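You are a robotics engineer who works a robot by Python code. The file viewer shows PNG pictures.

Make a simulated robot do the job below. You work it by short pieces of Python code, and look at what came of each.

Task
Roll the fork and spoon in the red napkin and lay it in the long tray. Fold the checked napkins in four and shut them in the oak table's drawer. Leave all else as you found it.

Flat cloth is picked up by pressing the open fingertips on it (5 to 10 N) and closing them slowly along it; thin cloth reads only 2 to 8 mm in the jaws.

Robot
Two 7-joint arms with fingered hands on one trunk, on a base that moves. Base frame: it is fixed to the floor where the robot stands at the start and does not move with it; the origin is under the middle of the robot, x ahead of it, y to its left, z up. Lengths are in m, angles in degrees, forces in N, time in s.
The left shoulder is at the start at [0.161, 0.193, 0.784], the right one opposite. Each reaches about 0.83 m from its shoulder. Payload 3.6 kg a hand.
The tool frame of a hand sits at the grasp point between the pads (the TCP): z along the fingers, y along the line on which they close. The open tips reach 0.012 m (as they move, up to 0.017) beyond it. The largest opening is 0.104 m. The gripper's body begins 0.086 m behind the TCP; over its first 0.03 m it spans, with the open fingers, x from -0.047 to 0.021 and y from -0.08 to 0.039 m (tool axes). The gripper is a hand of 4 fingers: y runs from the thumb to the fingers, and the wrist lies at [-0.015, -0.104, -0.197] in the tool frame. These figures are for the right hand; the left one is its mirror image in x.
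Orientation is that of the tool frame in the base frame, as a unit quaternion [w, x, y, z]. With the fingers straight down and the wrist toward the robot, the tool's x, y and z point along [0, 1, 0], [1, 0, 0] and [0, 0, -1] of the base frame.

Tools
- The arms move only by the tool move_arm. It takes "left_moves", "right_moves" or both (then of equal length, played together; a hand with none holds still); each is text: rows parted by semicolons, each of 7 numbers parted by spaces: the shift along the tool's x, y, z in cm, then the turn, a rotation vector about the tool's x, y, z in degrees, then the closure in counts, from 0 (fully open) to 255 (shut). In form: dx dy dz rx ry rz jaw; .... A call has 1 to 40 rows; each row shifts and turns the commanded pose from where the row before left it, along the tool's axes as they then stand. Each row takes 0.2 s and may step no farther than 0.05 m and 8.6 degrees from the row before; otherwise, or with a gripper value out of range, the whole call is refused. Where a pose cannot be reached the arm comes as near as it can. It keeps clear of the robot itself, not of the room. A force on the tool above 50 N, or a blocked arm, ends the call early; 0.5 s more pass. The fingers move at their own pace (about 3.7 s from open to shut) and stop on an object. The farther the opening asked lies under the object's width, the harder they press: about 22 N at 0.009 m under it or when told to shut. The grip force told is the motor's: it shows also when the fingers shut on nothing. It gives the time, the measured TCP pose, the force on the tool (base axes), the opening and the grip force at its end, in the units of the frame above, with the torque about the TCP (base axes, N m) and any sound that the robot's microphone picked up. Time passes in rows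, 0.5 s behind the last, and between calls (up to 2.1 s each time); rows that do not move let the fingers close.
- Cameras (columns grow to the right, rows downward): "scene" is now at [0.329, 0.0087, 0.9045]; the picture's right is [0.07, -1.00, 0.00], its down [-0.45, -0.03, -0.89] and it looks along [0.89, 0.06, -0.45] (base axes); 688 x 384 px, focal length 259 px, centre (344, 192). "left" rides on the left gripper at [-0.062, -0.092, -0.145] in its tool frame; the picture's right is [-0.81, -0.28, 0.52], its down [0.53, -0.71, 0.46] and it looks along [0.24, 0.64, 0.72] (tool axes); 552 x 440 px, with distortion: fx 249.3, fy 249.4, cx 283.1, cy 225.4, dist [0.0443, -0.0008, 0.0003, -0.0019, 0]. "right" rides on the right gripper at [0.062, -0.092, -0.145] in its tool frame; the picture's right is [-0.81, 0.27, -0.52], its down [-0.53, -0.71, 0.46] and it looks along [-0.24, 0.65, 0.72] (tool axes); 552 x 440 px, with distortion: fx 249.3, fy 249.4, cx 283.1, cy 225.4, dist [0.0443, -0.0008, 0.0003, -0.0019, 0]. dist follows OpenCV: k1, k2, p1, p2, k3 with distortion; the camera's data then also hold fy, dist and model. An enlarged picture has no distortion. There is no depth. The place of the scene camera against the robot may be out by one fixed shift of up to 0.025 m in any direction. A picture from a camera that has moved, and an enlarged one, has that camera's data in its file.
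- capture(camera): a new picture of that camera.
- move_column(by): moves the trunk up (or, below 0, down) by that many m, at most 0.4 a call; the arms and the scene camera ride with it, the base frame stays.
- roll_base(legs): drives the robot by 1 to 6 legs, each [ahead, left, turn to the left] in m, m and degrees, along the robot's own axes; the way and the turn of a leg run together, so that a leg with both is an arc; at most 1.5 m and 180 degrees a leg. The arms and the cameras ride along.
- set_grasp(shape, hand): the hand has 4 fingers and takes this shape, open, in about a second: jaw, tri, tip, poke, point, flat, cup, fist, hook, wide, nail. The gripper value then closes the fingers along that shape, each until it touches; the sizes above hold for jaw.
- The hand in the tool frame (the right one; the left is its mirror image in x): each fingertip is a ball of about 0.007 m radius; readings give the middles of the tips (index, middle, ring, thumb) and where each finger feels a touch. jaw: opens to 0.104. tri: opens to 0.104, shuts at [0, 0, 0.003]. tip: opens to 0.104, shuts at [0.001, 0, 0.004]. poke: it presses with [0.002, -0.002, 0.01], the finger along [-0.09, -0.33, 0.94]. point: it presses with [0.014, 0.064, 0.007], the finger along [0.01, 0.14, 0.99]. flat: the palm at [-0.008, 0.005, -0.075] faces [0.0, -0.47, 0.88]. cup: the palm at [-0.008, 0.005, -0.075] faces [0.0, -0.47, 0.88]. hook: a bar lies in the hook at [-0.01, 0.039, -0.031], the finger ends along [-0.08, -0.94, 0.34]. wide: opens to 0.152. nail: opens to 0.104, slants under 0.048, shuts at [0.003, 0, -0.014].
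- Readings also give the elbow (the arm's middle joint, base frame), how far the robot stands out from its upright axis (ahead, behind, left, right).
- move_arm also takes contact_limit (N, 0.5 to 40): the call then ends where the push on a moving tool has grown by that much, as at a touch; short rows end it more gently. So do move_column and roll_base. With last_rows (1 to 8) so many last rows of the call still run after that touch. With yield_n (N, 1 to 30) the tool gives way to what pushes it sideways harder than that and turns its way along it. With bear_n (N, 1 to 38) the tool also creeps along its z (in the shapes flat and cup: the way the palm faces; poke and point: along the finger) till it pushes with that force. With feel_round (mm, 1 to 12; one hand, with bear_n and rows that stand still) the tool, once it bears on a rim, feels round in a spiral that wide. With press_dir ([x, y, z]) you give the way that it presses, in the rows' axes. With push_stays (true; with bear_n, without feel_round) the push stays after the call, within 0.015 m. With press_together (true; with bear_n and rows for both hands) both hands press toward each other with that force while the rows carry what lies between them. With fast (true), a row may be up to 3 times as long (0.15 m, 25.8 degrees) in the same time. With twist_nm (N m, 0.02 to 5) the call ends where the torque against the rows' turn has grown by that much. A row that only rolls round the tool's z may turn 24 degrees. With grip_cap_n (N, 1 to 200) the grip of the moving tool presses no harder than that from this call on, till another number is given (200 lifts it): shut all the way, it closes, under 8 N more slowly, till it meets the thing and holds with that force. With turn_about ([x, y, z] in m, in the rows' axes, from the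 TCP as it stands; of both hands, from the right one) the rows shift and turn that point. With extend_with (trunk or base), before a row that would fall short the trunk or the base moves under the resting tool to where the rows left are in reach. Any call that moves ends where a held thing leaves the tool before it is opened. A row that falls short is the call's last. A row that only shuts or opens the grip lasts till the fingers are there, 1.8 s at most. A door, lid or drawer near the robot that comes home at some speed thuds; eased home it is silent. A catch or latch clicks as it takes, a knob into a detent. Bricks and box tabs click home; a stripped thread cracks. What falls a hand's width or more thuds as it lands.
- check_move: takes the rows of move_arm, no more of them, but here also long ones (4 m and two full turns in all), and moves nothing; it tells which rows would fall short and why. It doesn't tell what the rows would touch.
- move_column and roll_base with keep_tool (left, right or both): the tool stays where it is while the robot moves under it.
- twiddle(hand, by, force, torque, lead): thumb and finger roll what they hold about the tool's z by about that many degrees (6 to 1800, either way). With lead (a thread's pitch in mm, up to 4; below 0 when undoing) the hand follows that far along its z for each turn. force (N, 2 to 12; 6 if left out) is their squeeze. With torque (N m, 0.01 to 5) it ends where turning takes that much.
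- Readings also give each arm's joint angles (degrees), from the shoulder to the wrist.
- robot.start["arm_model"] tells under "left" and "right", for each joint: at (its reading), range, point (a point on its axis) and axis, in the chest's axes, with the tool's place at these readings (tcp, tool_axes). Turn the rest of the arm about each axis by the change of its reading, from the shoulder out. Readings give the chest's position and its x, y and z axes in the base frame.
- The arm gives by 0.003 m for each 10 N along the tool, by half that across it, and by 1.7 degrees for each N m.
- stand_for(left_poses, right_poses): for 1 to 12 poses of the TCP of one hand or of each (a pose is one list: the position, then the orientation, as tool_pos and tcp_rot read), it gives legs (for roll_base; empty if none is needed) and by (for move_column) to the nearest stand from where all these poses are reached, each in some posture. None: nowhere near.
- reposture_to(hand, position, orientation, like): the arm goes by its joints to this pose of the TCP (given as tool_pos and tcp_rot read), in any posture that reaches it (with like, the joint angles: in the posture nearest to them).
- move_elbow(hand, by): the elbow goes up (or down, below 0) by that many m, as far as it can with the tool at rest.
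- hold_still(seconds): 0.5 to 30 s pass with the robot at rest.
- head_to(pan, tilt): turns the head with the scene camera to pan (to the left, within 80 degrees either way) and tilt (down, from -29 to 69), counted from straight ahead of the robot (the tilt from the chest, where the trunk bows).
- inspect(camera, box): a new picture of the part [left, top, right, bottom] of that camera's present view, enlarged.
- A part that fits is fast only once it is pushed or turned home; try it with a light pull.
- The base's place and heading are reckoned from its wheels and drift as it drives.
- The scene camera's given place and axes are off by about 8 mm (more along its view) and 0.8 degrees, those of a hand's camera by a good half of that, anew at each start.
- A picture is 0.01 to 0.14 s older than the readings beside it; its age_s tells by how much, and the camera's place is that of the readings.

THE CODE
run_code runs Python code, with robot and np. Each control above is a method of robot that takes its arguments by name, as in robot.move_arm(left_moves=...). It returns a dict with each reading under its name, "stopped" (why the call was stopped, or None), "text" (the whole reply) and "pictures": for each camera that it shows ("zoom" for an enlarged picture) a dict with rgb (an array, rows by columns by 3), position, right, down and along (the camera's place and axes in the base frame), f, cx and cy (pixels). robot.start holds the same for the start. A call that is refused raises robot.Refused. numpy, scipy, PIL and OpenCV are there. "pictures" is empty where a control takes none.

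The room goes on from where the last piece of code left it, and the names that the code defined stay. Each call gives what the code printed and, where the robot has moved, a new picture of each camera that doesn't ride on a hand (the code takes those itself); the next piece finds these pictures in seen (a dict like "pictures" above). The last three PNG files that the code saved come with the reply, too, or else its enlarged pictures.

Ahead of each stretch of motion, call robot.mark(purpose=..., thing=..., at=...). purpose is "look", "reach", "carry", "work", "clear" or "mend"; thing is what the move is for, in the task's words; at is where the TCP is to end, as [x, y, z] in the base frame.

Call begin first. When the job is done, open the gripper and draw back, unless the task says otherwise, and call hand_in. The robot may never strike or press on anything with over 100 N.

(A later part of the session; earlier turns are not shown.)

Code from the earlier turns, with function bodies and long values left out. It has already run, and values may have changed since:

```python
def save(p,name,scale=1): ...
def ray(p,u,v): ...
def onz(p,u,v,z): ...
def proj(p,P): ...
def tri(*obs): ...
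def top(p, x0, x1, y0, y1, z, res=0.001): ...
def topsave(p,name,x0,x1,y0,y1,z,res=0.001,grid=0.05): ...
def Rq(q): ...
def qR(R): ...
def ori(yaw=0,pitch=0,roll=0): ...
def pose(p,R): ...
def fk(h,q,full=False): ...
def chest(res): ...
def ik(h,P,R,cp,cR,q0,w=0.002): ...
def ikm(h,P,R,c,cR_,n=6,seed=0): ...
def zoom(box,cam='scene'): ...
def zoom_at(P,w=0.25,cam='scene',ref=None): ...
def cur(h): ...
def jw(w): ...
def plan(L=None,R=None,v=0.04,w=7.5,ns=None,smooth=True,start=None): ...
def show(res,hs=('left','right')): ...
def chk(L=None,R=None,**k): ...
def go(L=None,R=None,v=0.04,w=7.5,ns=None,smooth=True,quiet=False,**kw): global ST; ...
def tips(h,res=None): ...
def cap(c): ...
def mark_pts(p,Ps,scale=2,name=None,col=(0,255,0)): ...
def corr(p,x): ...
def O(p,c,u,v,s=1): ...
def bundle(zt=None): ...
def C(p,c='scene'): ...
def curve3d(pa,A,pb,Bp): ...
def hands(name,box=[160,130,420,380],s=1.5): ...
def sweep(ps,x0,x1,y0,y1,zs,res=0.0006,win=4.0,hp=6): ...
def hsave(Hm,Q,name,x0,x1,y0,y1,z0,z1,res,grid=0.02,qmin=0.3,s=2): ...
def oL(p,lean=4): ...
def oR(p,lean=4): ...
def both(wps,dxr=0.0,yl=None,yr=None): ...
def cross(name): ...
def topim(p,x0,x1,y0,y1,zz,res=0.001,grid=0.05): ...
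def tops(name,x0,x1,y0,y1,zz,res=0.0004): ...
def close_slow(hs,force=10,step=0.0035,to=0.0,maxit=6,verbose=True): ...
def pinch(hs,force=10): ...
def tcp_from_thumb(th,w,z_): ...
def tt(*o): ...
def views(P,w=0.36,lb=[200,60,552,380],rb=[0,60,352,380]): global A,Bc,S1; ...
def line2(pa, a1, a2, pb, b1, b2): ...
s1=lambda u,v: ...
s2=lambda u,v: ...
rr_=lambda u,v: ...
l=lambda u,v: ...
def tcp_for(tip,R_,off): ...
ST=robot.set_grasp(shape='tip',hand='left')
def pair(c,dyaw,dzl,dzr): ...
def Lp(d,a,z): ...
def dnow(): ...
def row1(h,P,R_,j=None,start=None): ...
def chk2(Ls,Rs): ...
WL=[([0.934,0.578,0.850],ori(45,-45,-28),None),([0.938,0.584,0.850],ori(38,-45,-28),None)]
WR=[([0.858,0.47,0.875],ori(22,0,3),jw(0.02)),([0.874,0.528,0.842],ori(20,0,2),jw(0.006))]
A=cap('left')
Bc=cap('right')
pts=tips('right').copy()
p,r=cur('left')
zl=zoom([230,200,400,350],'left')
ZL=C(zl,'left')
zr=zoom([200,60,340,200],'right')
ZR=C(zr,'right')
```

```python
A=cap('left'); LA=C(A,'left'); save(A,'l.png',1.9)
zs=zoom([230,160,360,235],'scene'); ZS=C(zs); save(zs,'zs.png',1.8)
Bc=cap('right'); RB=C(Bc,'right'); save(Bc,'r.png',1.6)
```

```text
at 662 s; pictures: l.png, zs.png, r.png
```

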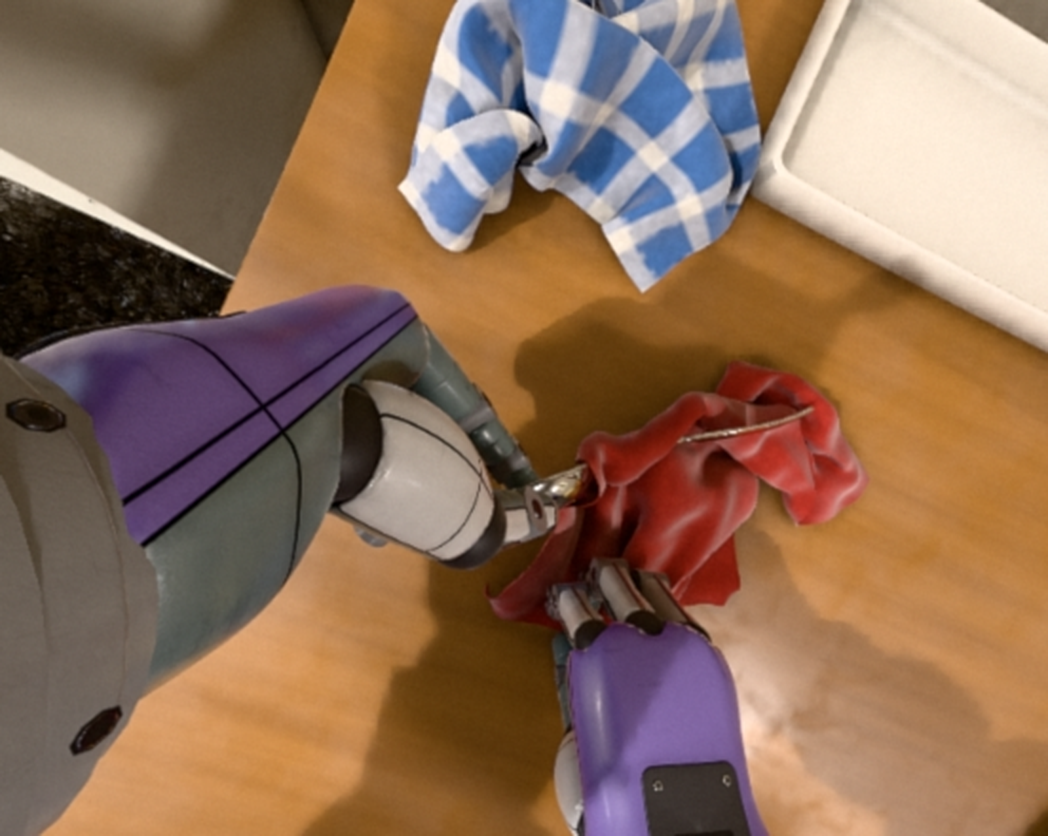

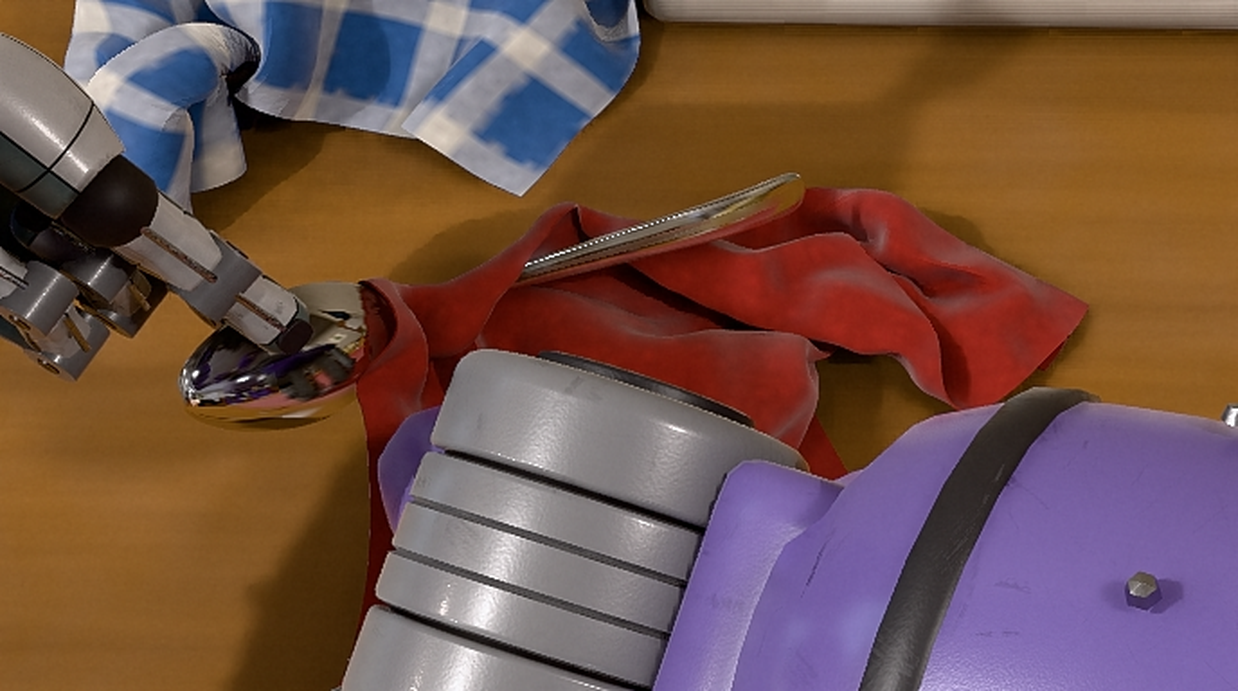

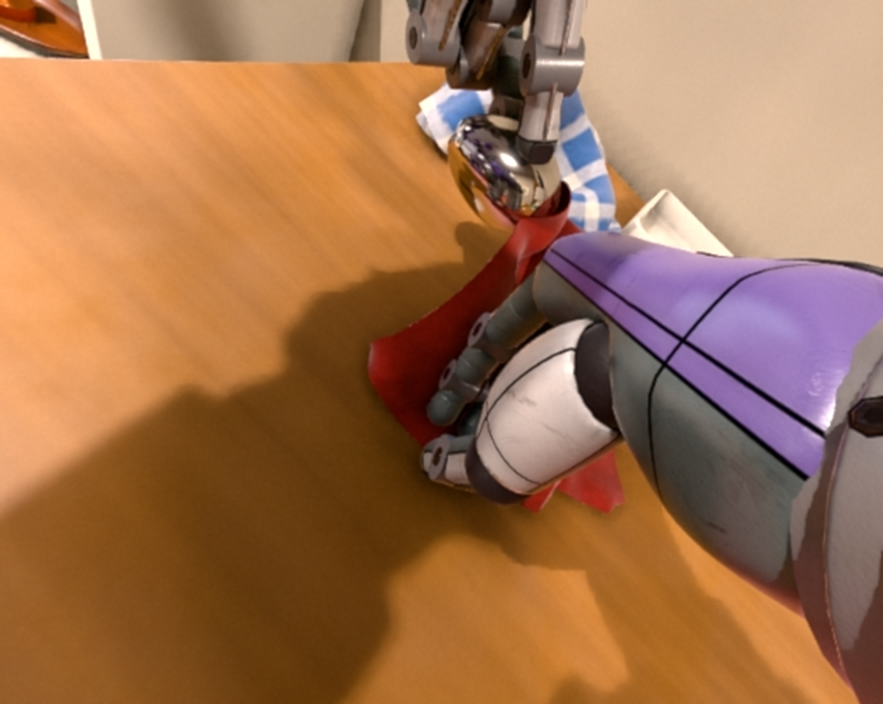

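```python
print('hend',tt((LA,812/1.9,410/1.9),(ZS,798/1.8,177/1.8)))
p,r=cur('left')
W=[(p+[0.0,0.002,0.022],ori(42,-54,-30),None)]
chk(L=W,ns=[10])
go(L=W,ns=[10],contact_limit=5)
print(ST['left_fingertips'],ST['right_force'])
zl=zoom([230,200,400,350],'left'); ZL=C(zl,'left'); save(zl,'zl.png',1.8)
zr=zoom([220,30,380,200],'right'); ZR=C(zr,'right'); save(zr,'zr.png',1.8)
```

```text
hend ([1.0456, 0.4733, 0.8494], [0.0003, 0.0003])
10 rows; every row is in reach
left fingertips at the last pose, as now bent (base frame): [[0.957, 0.601, 0.908], [0.956, 0.653, 0.945], [0.941, 0.664, 0.946], [0.954, 0.599, 0.918]]
t 664.5 stopped: stopped in row 10 (left hand): the force on the tool changed by as much as was asked; the commanded pose now lies on the row's line, as far along as the tool got
left [0.9531, 0.6011, 0.9119] ypr [ 42.2 -53.2 -29.5] F [-1.2, -0.2, -2.8] w 0.0043 g 20.4 q [52, 29, -14, 71, 58, -92, 69]
  > left_touch: [[-0.001, 0.0051, 0.0031], -, -, [-0.0003, 0.0015, 0.002]]
  > right_still pressing with: 9
  > left joints allow a turn about the tool's z of: [100.0, -50.0]
  > stops so far: 1, the hardest at 62 N
  > stopped in row 10 (left hand): the force on the tool changed by as much as was asked; the commanded pose now lies on the row's line, as far along as the tool got
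[[-0.0012, 0.0074, 0.0033], [0.0085, -0.0019, -0.059], [0.025, -0.0046, -0.0658], [-0.0017, -0.0029, 0.0008]] [1.7, 1.7, 7.5]
at 665 s; pictures: scene, zl.png, zr.png
```

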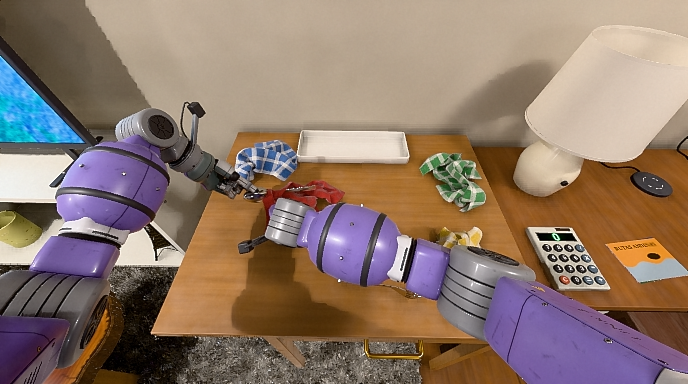

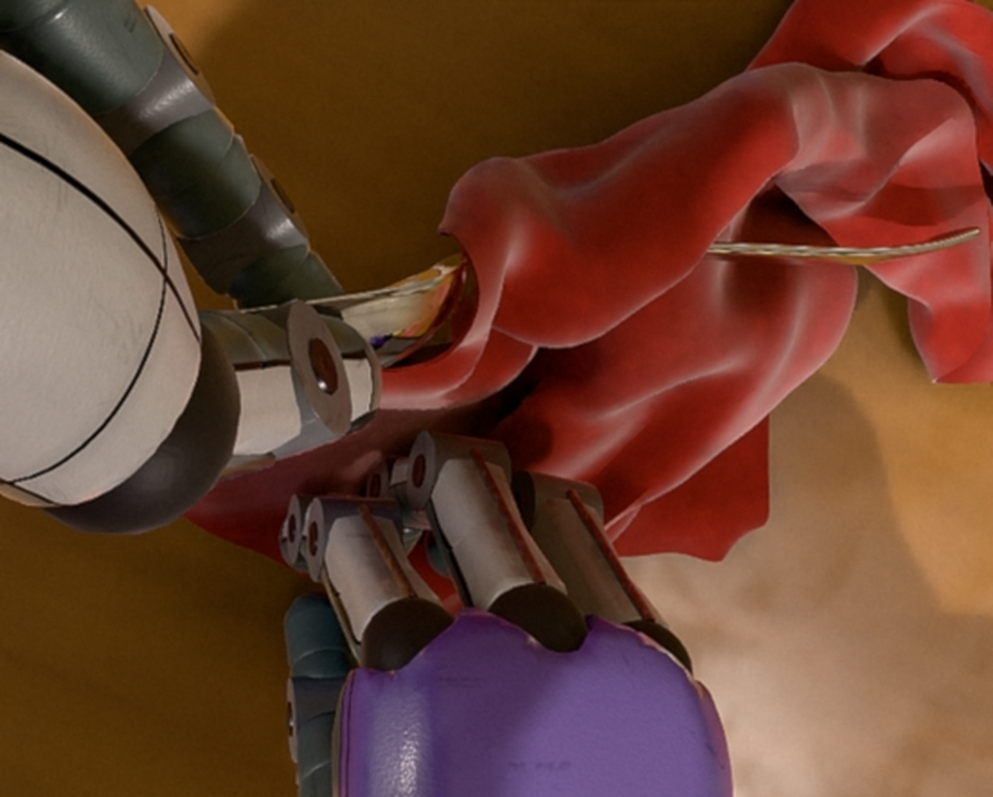

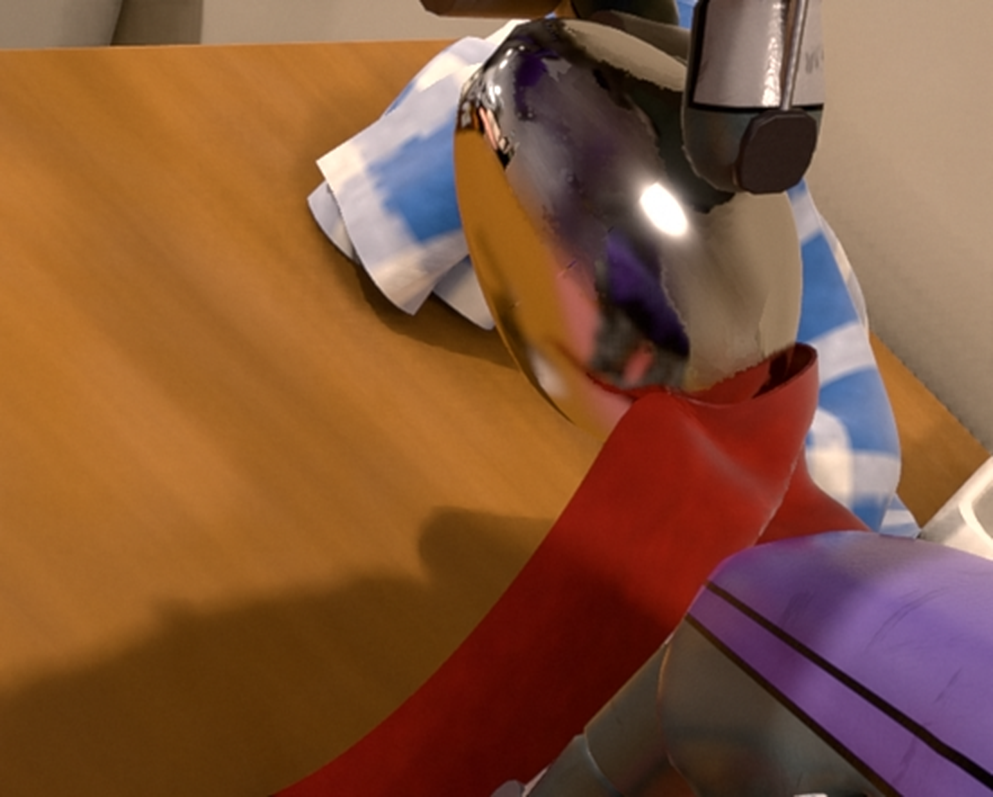

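```python
zs=zoom([230,160,360,235],'scene'); ZS=C(zs); save(zs,'zs.png',1.8)
p,r=cur('left')
# handle end on a sphere of 0.171 about the TCP, from the left camera
o,d=ray(ZL,980/1.8,232/1.8); d=d/np.linalg.norm(d); b=(o-p)@d; disc=b*b-((o-p)@(o-p)-0.171**2)
for t_ in (-b-np.sqrt(disc),-b+np.sqrt(disc)): print((o+d*t_).round(4), r.inv().apply(o+d*t_-p).round(4))
```

```text
[0.9924 0.6477 1.0717] [-0.064  -0.0917 -0.1294]
[1.0236 0.4615 0.8426] [-0.0943  0.0305  0.1393]
at 666 s; pictures: zs.png
```

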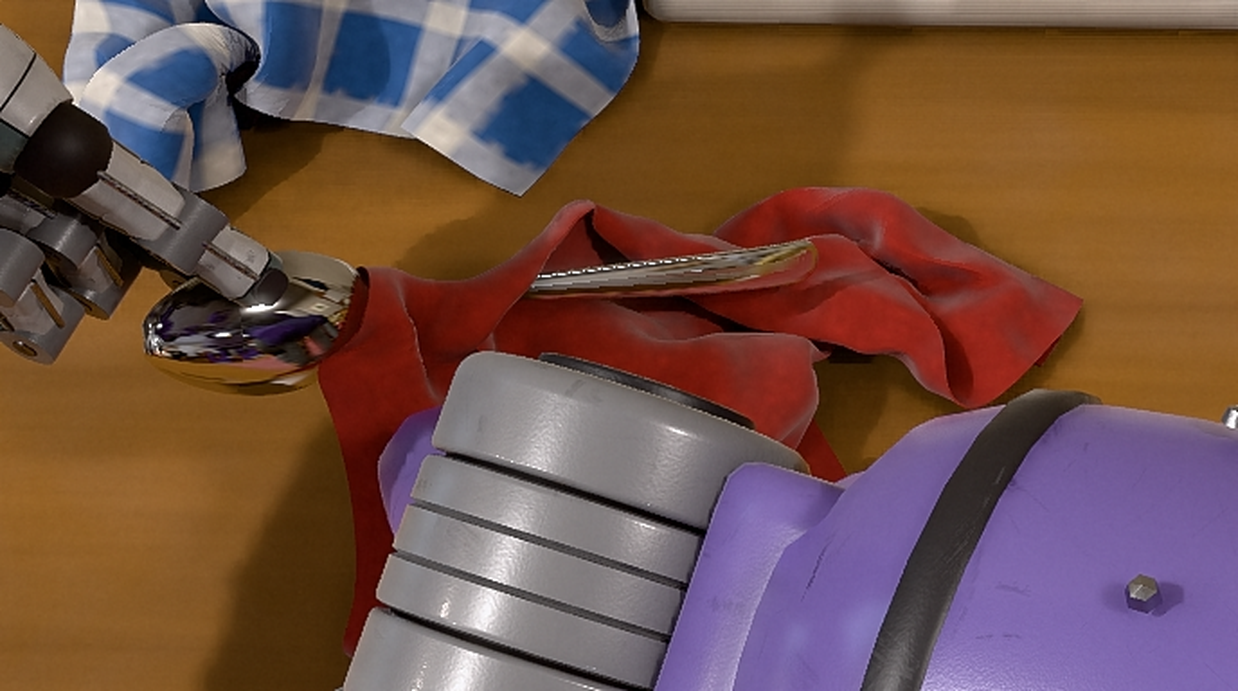

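```python
hend=np.array([-0.0943,0.0305,0.1393])
WL=[([0.950,0.597,0.905],ori(42,-50,-32),None),([0.950,0.575,0.925],ori(10,-28,-34),None),([0.945,0.555,0.928],ori(-28,-10,-30),None),([0.930,0.555,0.908],ori(-52,0,-26),None),([0.902,0.590,0.862],ori(-52,0,-26),None),([0.875,0.625,0.842],ori(-52,0,-26),None)]
for p,r,_ in WL: print(np.round(np.array(p)+r.apply(hend),3))
print(chk2([(w[0],w[1]) for w in WL]+[(WL[-1][0],WL[-1][1])],[([0.87,0.50,0.86],ori(25,0,2)),([0.84,0.33,0.92],ori(30,0,2)),([0.86,0.25,0.92],ori(40,0,2)),([0.90,0.25,0.92],ori(45,0,2)),([0.92,0.3,0.92],ori(50,0,2)),([0.93,0.42,0.89],ori(50,5,2)),([0.922,0.565,0.815],ori(45,5,2))]))
```

```text
[1.029 0.461 0.838]
[0.975 0.421 0.855]
[0.889 0.413 0.85 ]
[0.834 0.441 0.824]
[0.806 0.476 0.778]
[0.779 0.511 0.758]
every row is in reach
left
at 666 s; pictures: scene
```

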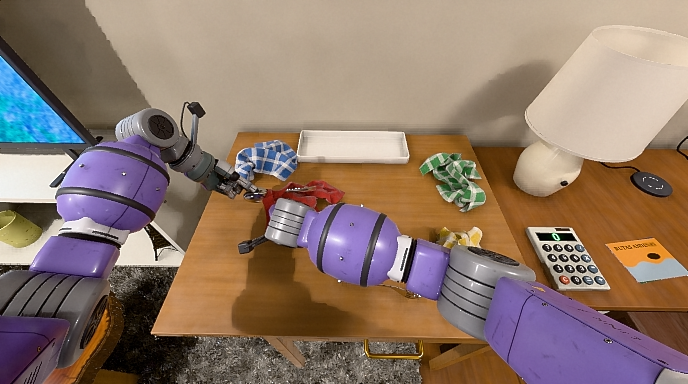

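```python
robot.mark(purpose='mend',thing='spoon',at=list(WL[3][0]))
go(L=[WL[0],(None,None,None),(None,None,None),(None,None,None)],R=[(None,None,None),([0.872,0.52,0.845],ori(22,0,2),None),([0.85,0.38,0.91],ori(32,0,2),None),([0.90,0.28,0.92],ori(50,0,2),None)],ns=[2,3,5,4],quiet=True)
go(L=WL[1:4],ns=[7,7,5])
print(ST['left_fingertips'])
Bc=cap('right'); RB=C(Bc,'right'); save(Bc,'r.png',1.6)
zr=zoom_at(cur('left')[0]+[-0.01,-0.02,-0.015],0.14,'right',Bc); save(zr,'zr.png',1.8)
zs=zoom([230,160,380,290],'scene'); ZS=C(zs); save(zs,'zs.png',1.8)
```

```text
t 674.2 stopped: None
left [0.9303, 0.5547, 0.9077] ypr [-51.7  -0.1 -25.9] F [0.2, 1.1, 0.0] w 0.0045 g 20.3 q [55, 28, -23, 67, 79, -84, -35]
  > left_touch: [[-0.0024, 0.0045, 0.0028], -, -, [-0.0018, 0.002, 0.0022]]
  > left joints allow a turn about the tool's z of: [30.0, -160.0]
  > stops so far: 1, the hardest at 62 N
[[-0.0012, 0.0074, 0.0033], [0.0085, -0.0019, -0.059], [0.025, -0.0046, -0.0658], [-0.0033, -0.0035, 0.0009]]
at 674 s; pictures: scene, r.png, zr.png, zs.png
```

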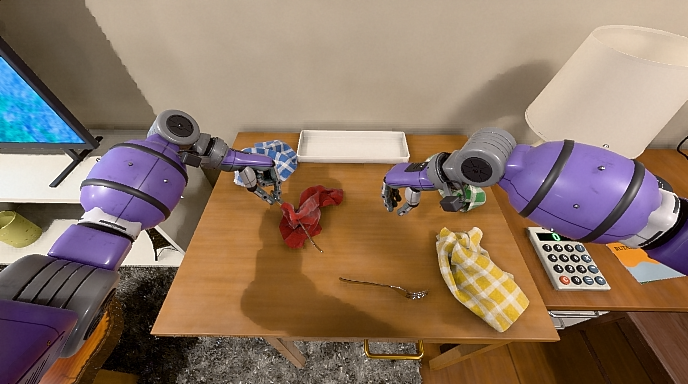

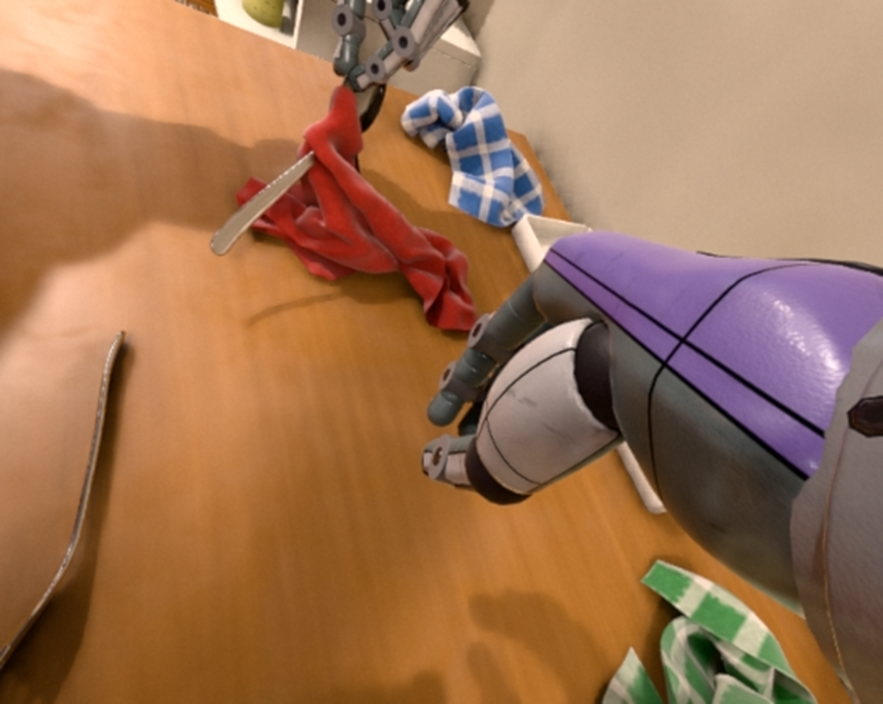

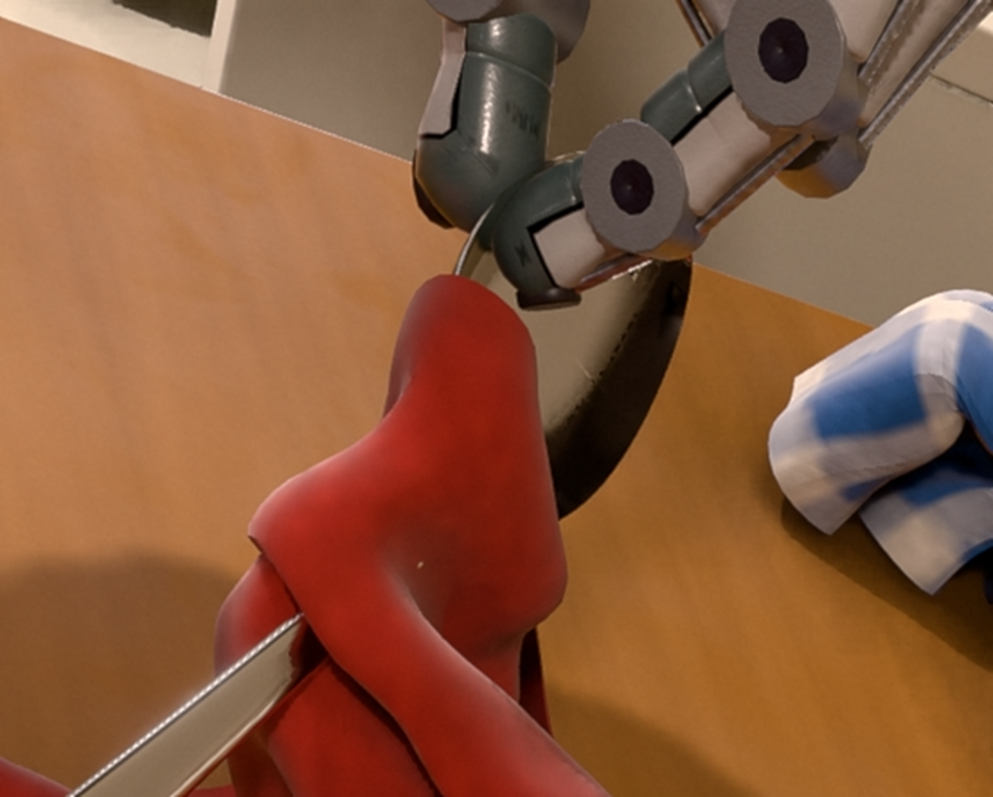

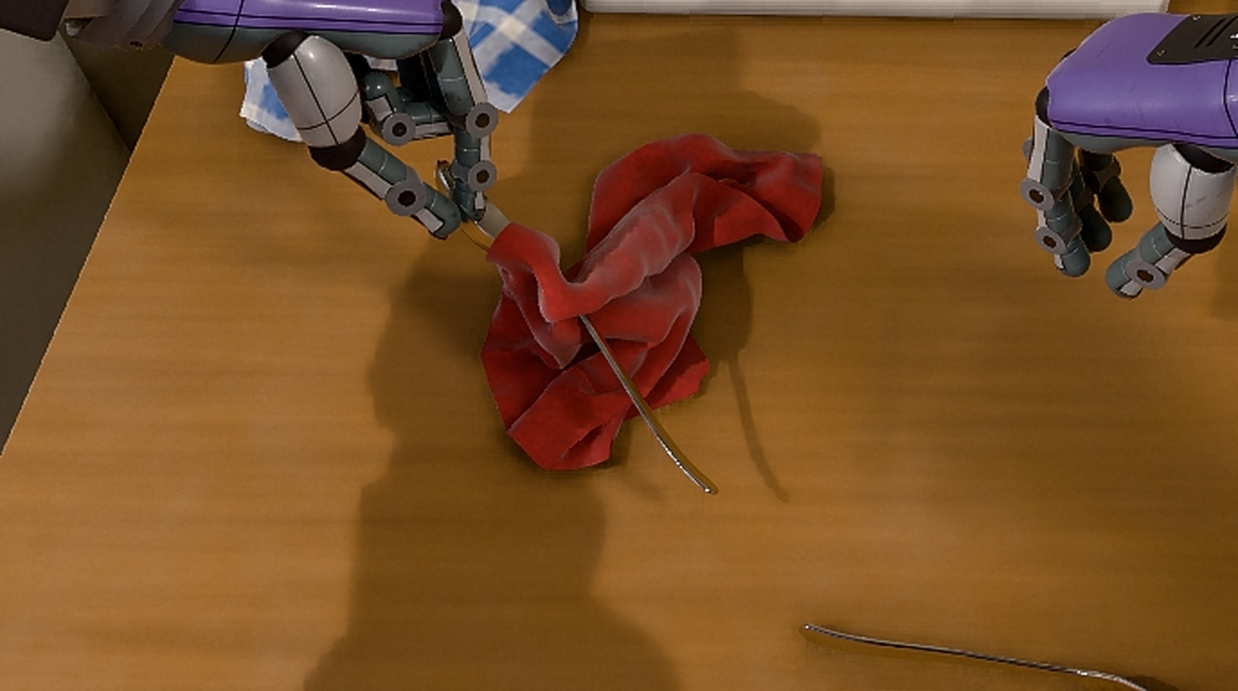

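```python
A=cap('left'); LA=C(A,'left'); save(A,'l.png',1.6)
zl=zoom([230,200,400,360],'left'); ZL=C(zl,'left'); save(zl,'zl.png',2)
zs=zoom([268,188,328,252],'scene'); ZS2=C(zs); save(zs,'zs2.png',2)
```

```text
at 674 s; pictures: l.png, zl.png, zs2.png
```

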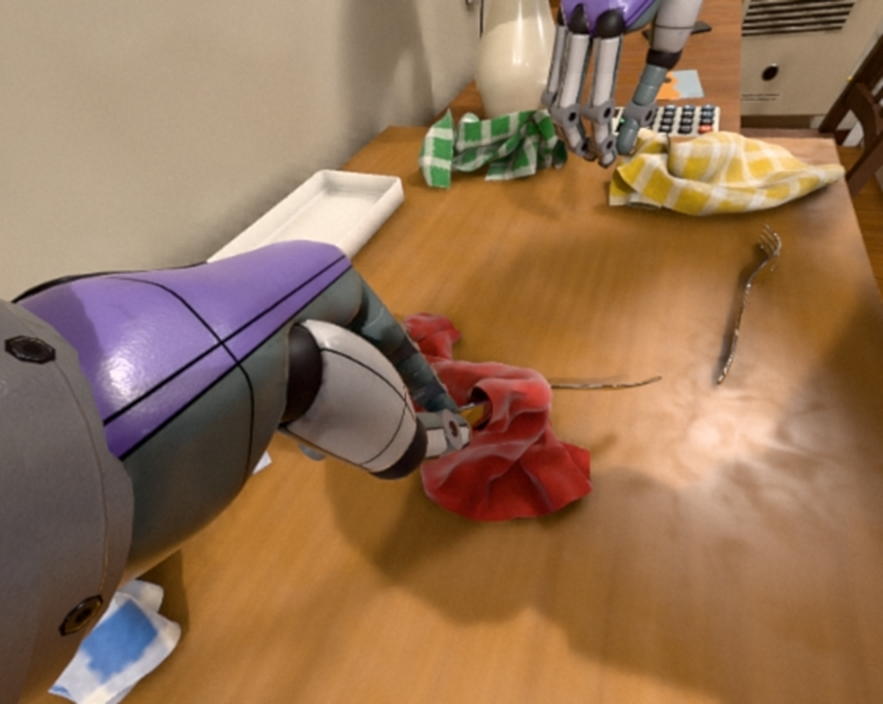

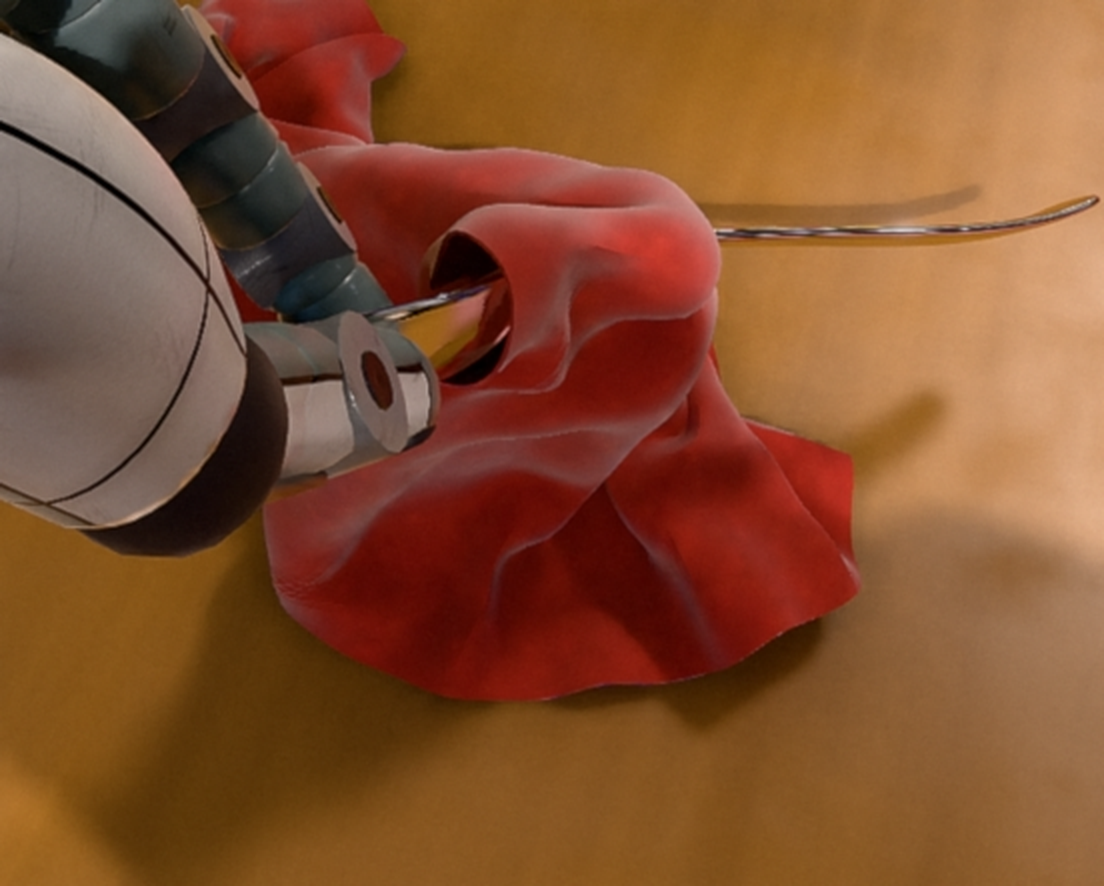

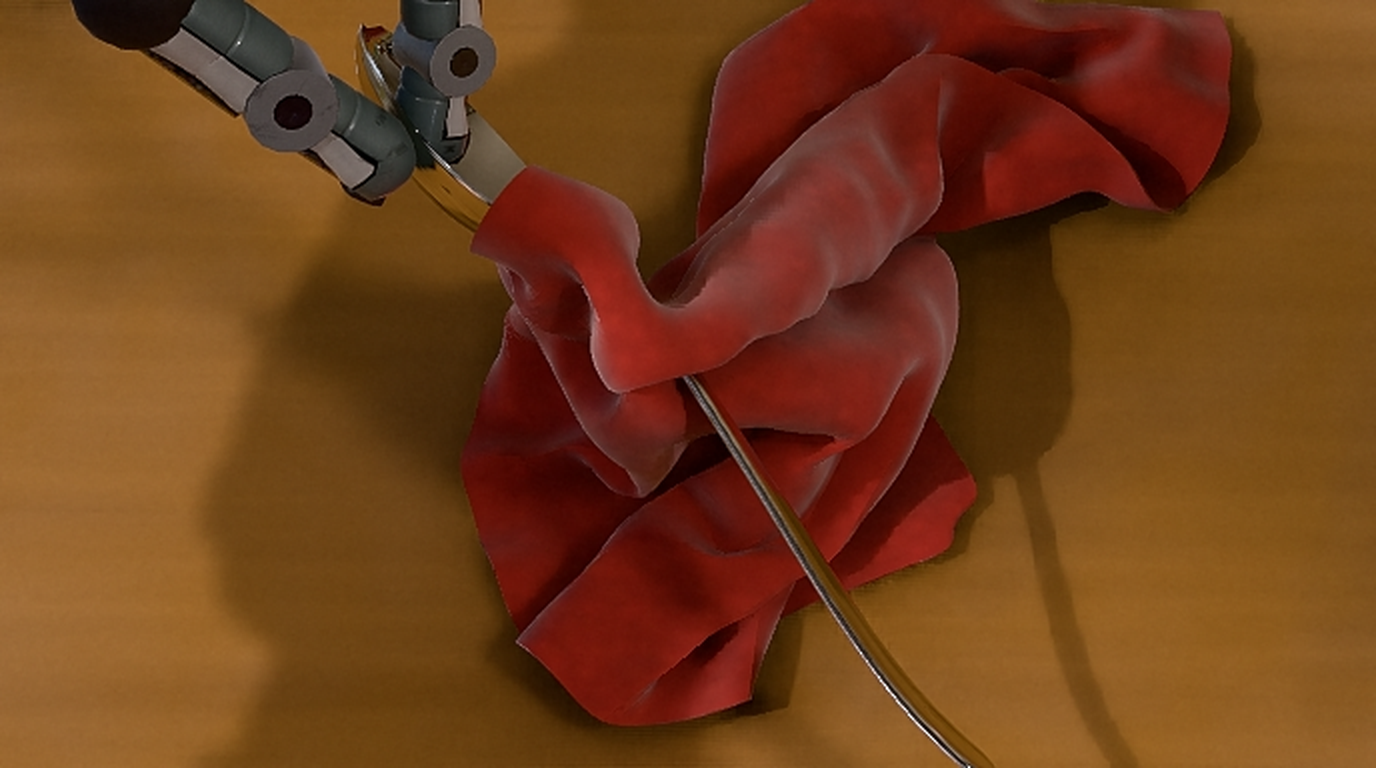

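```python
topsave(ZS,'t.png',0.78,1.08,0.34,0.64,0.808,0.00035,0.02)
print('hend',tt((ZS,712/1.8,491/1.8),(RB,217/1.6,250/1.6),(LA,661/1.6,378/1.6)))
print('tail corner',tt((ZS,821/1.8,155/1.8),(RB,478/1.6,318/1.6)),tt((ZS,797/1.8,241/1.8),(RB,440/1.6,329/1.6)))
```

```text
hend ([0.8337, 0.4397, 0.8394], [0.0006, 0.0017, 0.0016])
tail corner ([1.0311, 0.3953, 0.8244], [0.0005, 0.0005]) ([1.011, 0.4077, 0.7846], [0.0044, 0.0044])
at 674 s; pictures: t.png
```

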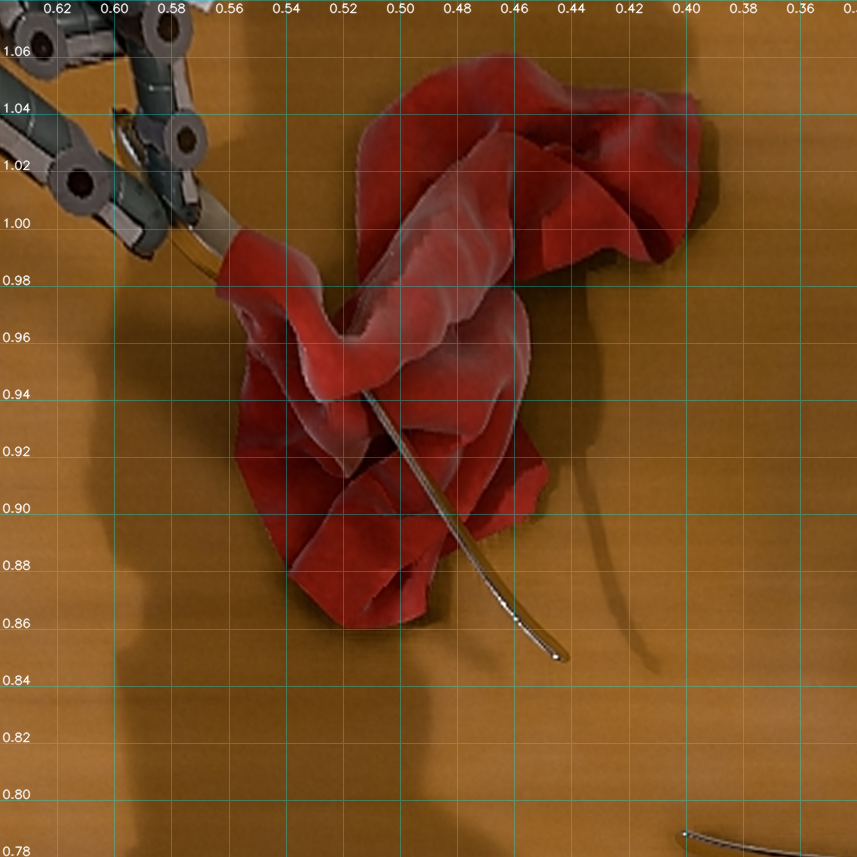

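```python
p,r=cur('left'); hend=r.inv().apply(np.array([0.8337,0.4397,0.8394])-p); print(hend)
WL=[([0.905,0.575,0.885],ori(-50,0,-34),None),([0.865,0.605,0.860],ori(-48,0,-38),None)]
for p,r,_ in WL: print(np.round(np.array(p)+r.apply(hend),3))
WR=[([0.94,0.33,0.90],ori(38,0,2),jw(0.04)),([0.975,0.39,0.875],ori(25,0,2),jw(0.062))]
chk(L=WL,R=WR,ns=[5,6])
robot.mark(purpose='mend',thing='red napkin',at=WR[-1][0])
go(L=WL,R=WR,ns=[5,6])
Bc=cap('right'); RB=C(Bc,'right'); save(Bc,'r.png',1.6)
A=cap('left'); LA=C(A,'left'); save(A,'l.png',1.6)
zs=zoom([230,160,380,290],'scene'); ZS=C(zs)
topsave(ZS,'t.png',0.74,1.08,0.34,0.66,0.808,0.0004,0.02)
```

```text
[-0.1025  0.0305  0.1257]
[0.806 0.452 0.838]
[0.768 0.477 0.824]
11 rows; every row is in reach
left fingertips at the last pose, as now bent (base frame): [[0.868, 0.597, 0.858], [0.895, 0.635, 0.902], [0.906, 0.649, 0.897], [0.86, 0.605, 0.861]]
right fingertips at the last pose, as now bent (base frame): [[0.981, 0.4, 0.871], [0.988, 0.384, 0.87], [0.996, 0.369, 0.874], [0.964, 0.385, 0.872]]
t 677.5 stopped: None
left [0.8642, 0.6056, 0.8597] ypr [-48.4   0.1 -37.7] F [0.1, 1.1, -0.1] w 0.0045 g 20.4 q [44, 33, -17, 63, 88, -87, -41]
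right [0.9738, 0.3903, 0.8745] ypr [25.3 -0.2  2.5] F [-0.1, -0.7, -0.2] w 0.0603 g 0.2 q [68, 22, -70, 82, 36, -56, 36]
  > left_touch: [[-0.0015, 0.004, 0.0026], -, -, [-0.0016, 0.0023, 0.0017]]
  > left joints allow a turn about the tool's z of: [30.0, -170.0]
  > right joints allow a turn about the tool's z of: [100.0, -80.0]
  > stops so far: 1, the hardest at 62 N
at 678 s; pictures: scene, r.png, l.png, t.png
```

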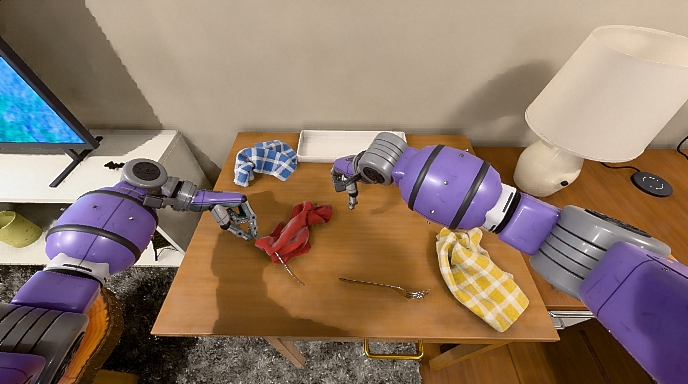

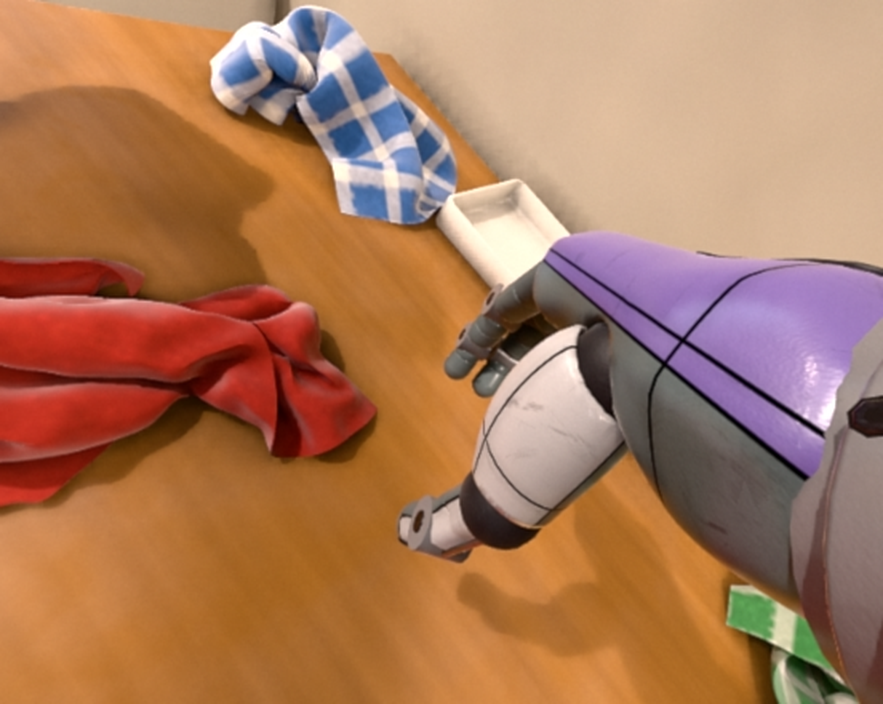

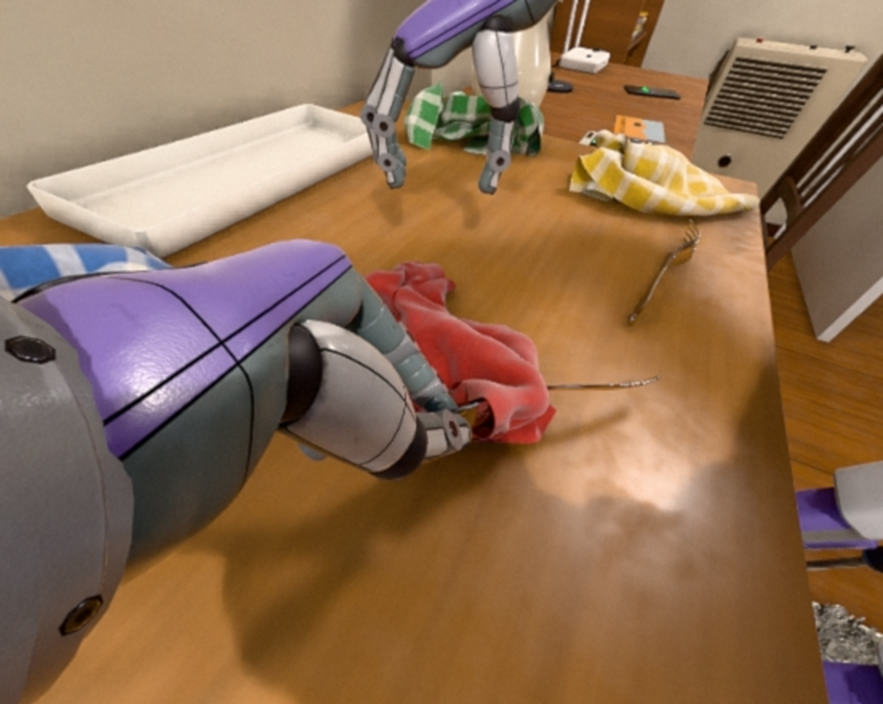

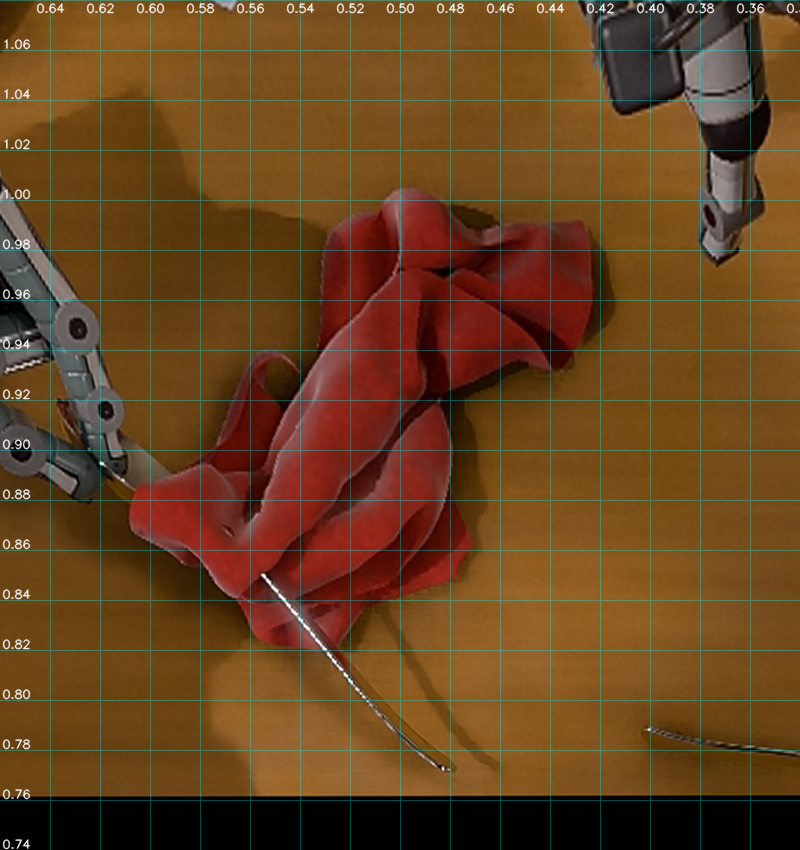

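```python
robot.mark(purpose='mend',thing='red napkin',at=[0.962,0.472,0.814])
W=[([0.964,0.462,0.848],ori(20,-0.5,0),jw(0.062)),([0.962,0.472,0.8165],ori(18,-0.5,0),None)]
chk(R=W,ns=[4,4])
go(R=W,ns=[4,4],quiet=True)
pinch(['right'],6)
print(ST['left_fingertips'],ST['left_finger_force'])
```

```text
8 rows; every row is in reach
right fingertips at the last pose, as now bent (base frame): [[0.997, 0.489, 0.812], [1.003, 0.473, 0.812], [1.008, 0.457, 0.816], [0.926, 0.46, 0.814]]
t 688.0 stopped: None
right [0.9641, 0.4717, 0.8107] ypr [17.7 -0.2 -0.1] F [0.5, -1.4, 5.8] w 0.0074 g 22.0 q [64, 4, -74, 65, 20, -56, 50]
  > left_mean force: [0.18, 1.12, -0.2]
  > left_touch: [[-0.002, 0.0043, 0.0033], -, -, [-0.0032, 0.0024, 0.0021]]
  > right_mean force: [0.7, -0.4, 5.3]
  > right_touch: [[0.0106, 0.0087, 0.0109], -, -, -]
  > right joints allow a turn about the tool's z of: [60.0, -60.0]
  > stops so far: 1, the hardest at 62 N
[[0.0065, 0.0101, 0.0031], [-0.0105, 0.0089, 0.0025], [-0.0271, 0.0053, 0.0014], [0.0005, -0.0044, 0.0001]]
[[-0.0012, 0.0074, 0.0033], [0.0085, -0.0019, -0.059], [0.025, -0.0046, -0.0658], [-0.0033, -0.0035, 0.0009]] 20.1
at 688 s; pictures: scene
```

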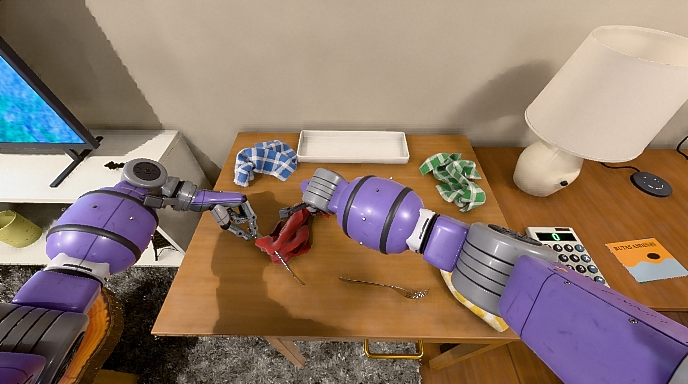

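```python
pl=cur('left')[0]
def Gp(D,b,z): return np.array([pl[0]+D*np.cos(np.radians(b)),pl[1]+D*np.sin(np.radians(b)),z])
robot.mark(purpose='mend',thing='red napkin',at=list(Gp(0.27,275,0.835)))
go(R=[([0.964,0.471,0.819],None,None),(Gp(0.18,295,0.832),ori(14,0,3),None),(Gp(0.205,278,0.835),ori(6,0,8),None)],ns=[2,4,5],grip_cap_n=20,quiet=True)
go(R=[(Gp(0.275,275,0.835),None,None)],ns=[14],contact_limit=4)
print(ST['left_fingertips'],ST['left_force'],dnow())
zl=zoom([230,200,400,360],'left'); ZL=C(zl,'left'); save(zl,'zl.png',1.8)
zs=zoom([230,200,370,290],'scene'); ZS=C(zs); save(zs,'zs.png',1.9)
```

```text
t 694.1 stopped: None
right [0.8875, 0.3326, 0.8355] ypr [ 6.3 -0.3  7.7] F [-0.8, 2.5, -0.5] w 0.0049 g 19.9 q [52, 35, -66, 104, 18, -63, 64]
  > left_touch: [[-0.004, 0.0034, 0.0022], -, -, [-0.0034, 0.0, 0.0006]]
  > right joints allow a turn about the tool's z of: [140.0, -50.0]
  > stops so far: 1, the hardest at 62 N
[[-0.0012, 0.0074, 0.0033], [0.0085, -0.0019, -0.059], [0.025, -0.0046, -0.0658], [-0.0052, -0.0044, 0.0013]] [0.7, -2.0, -0.2] 0.2727798562944119
at 695 s; pictures: scene, zl.png, zs.png
```

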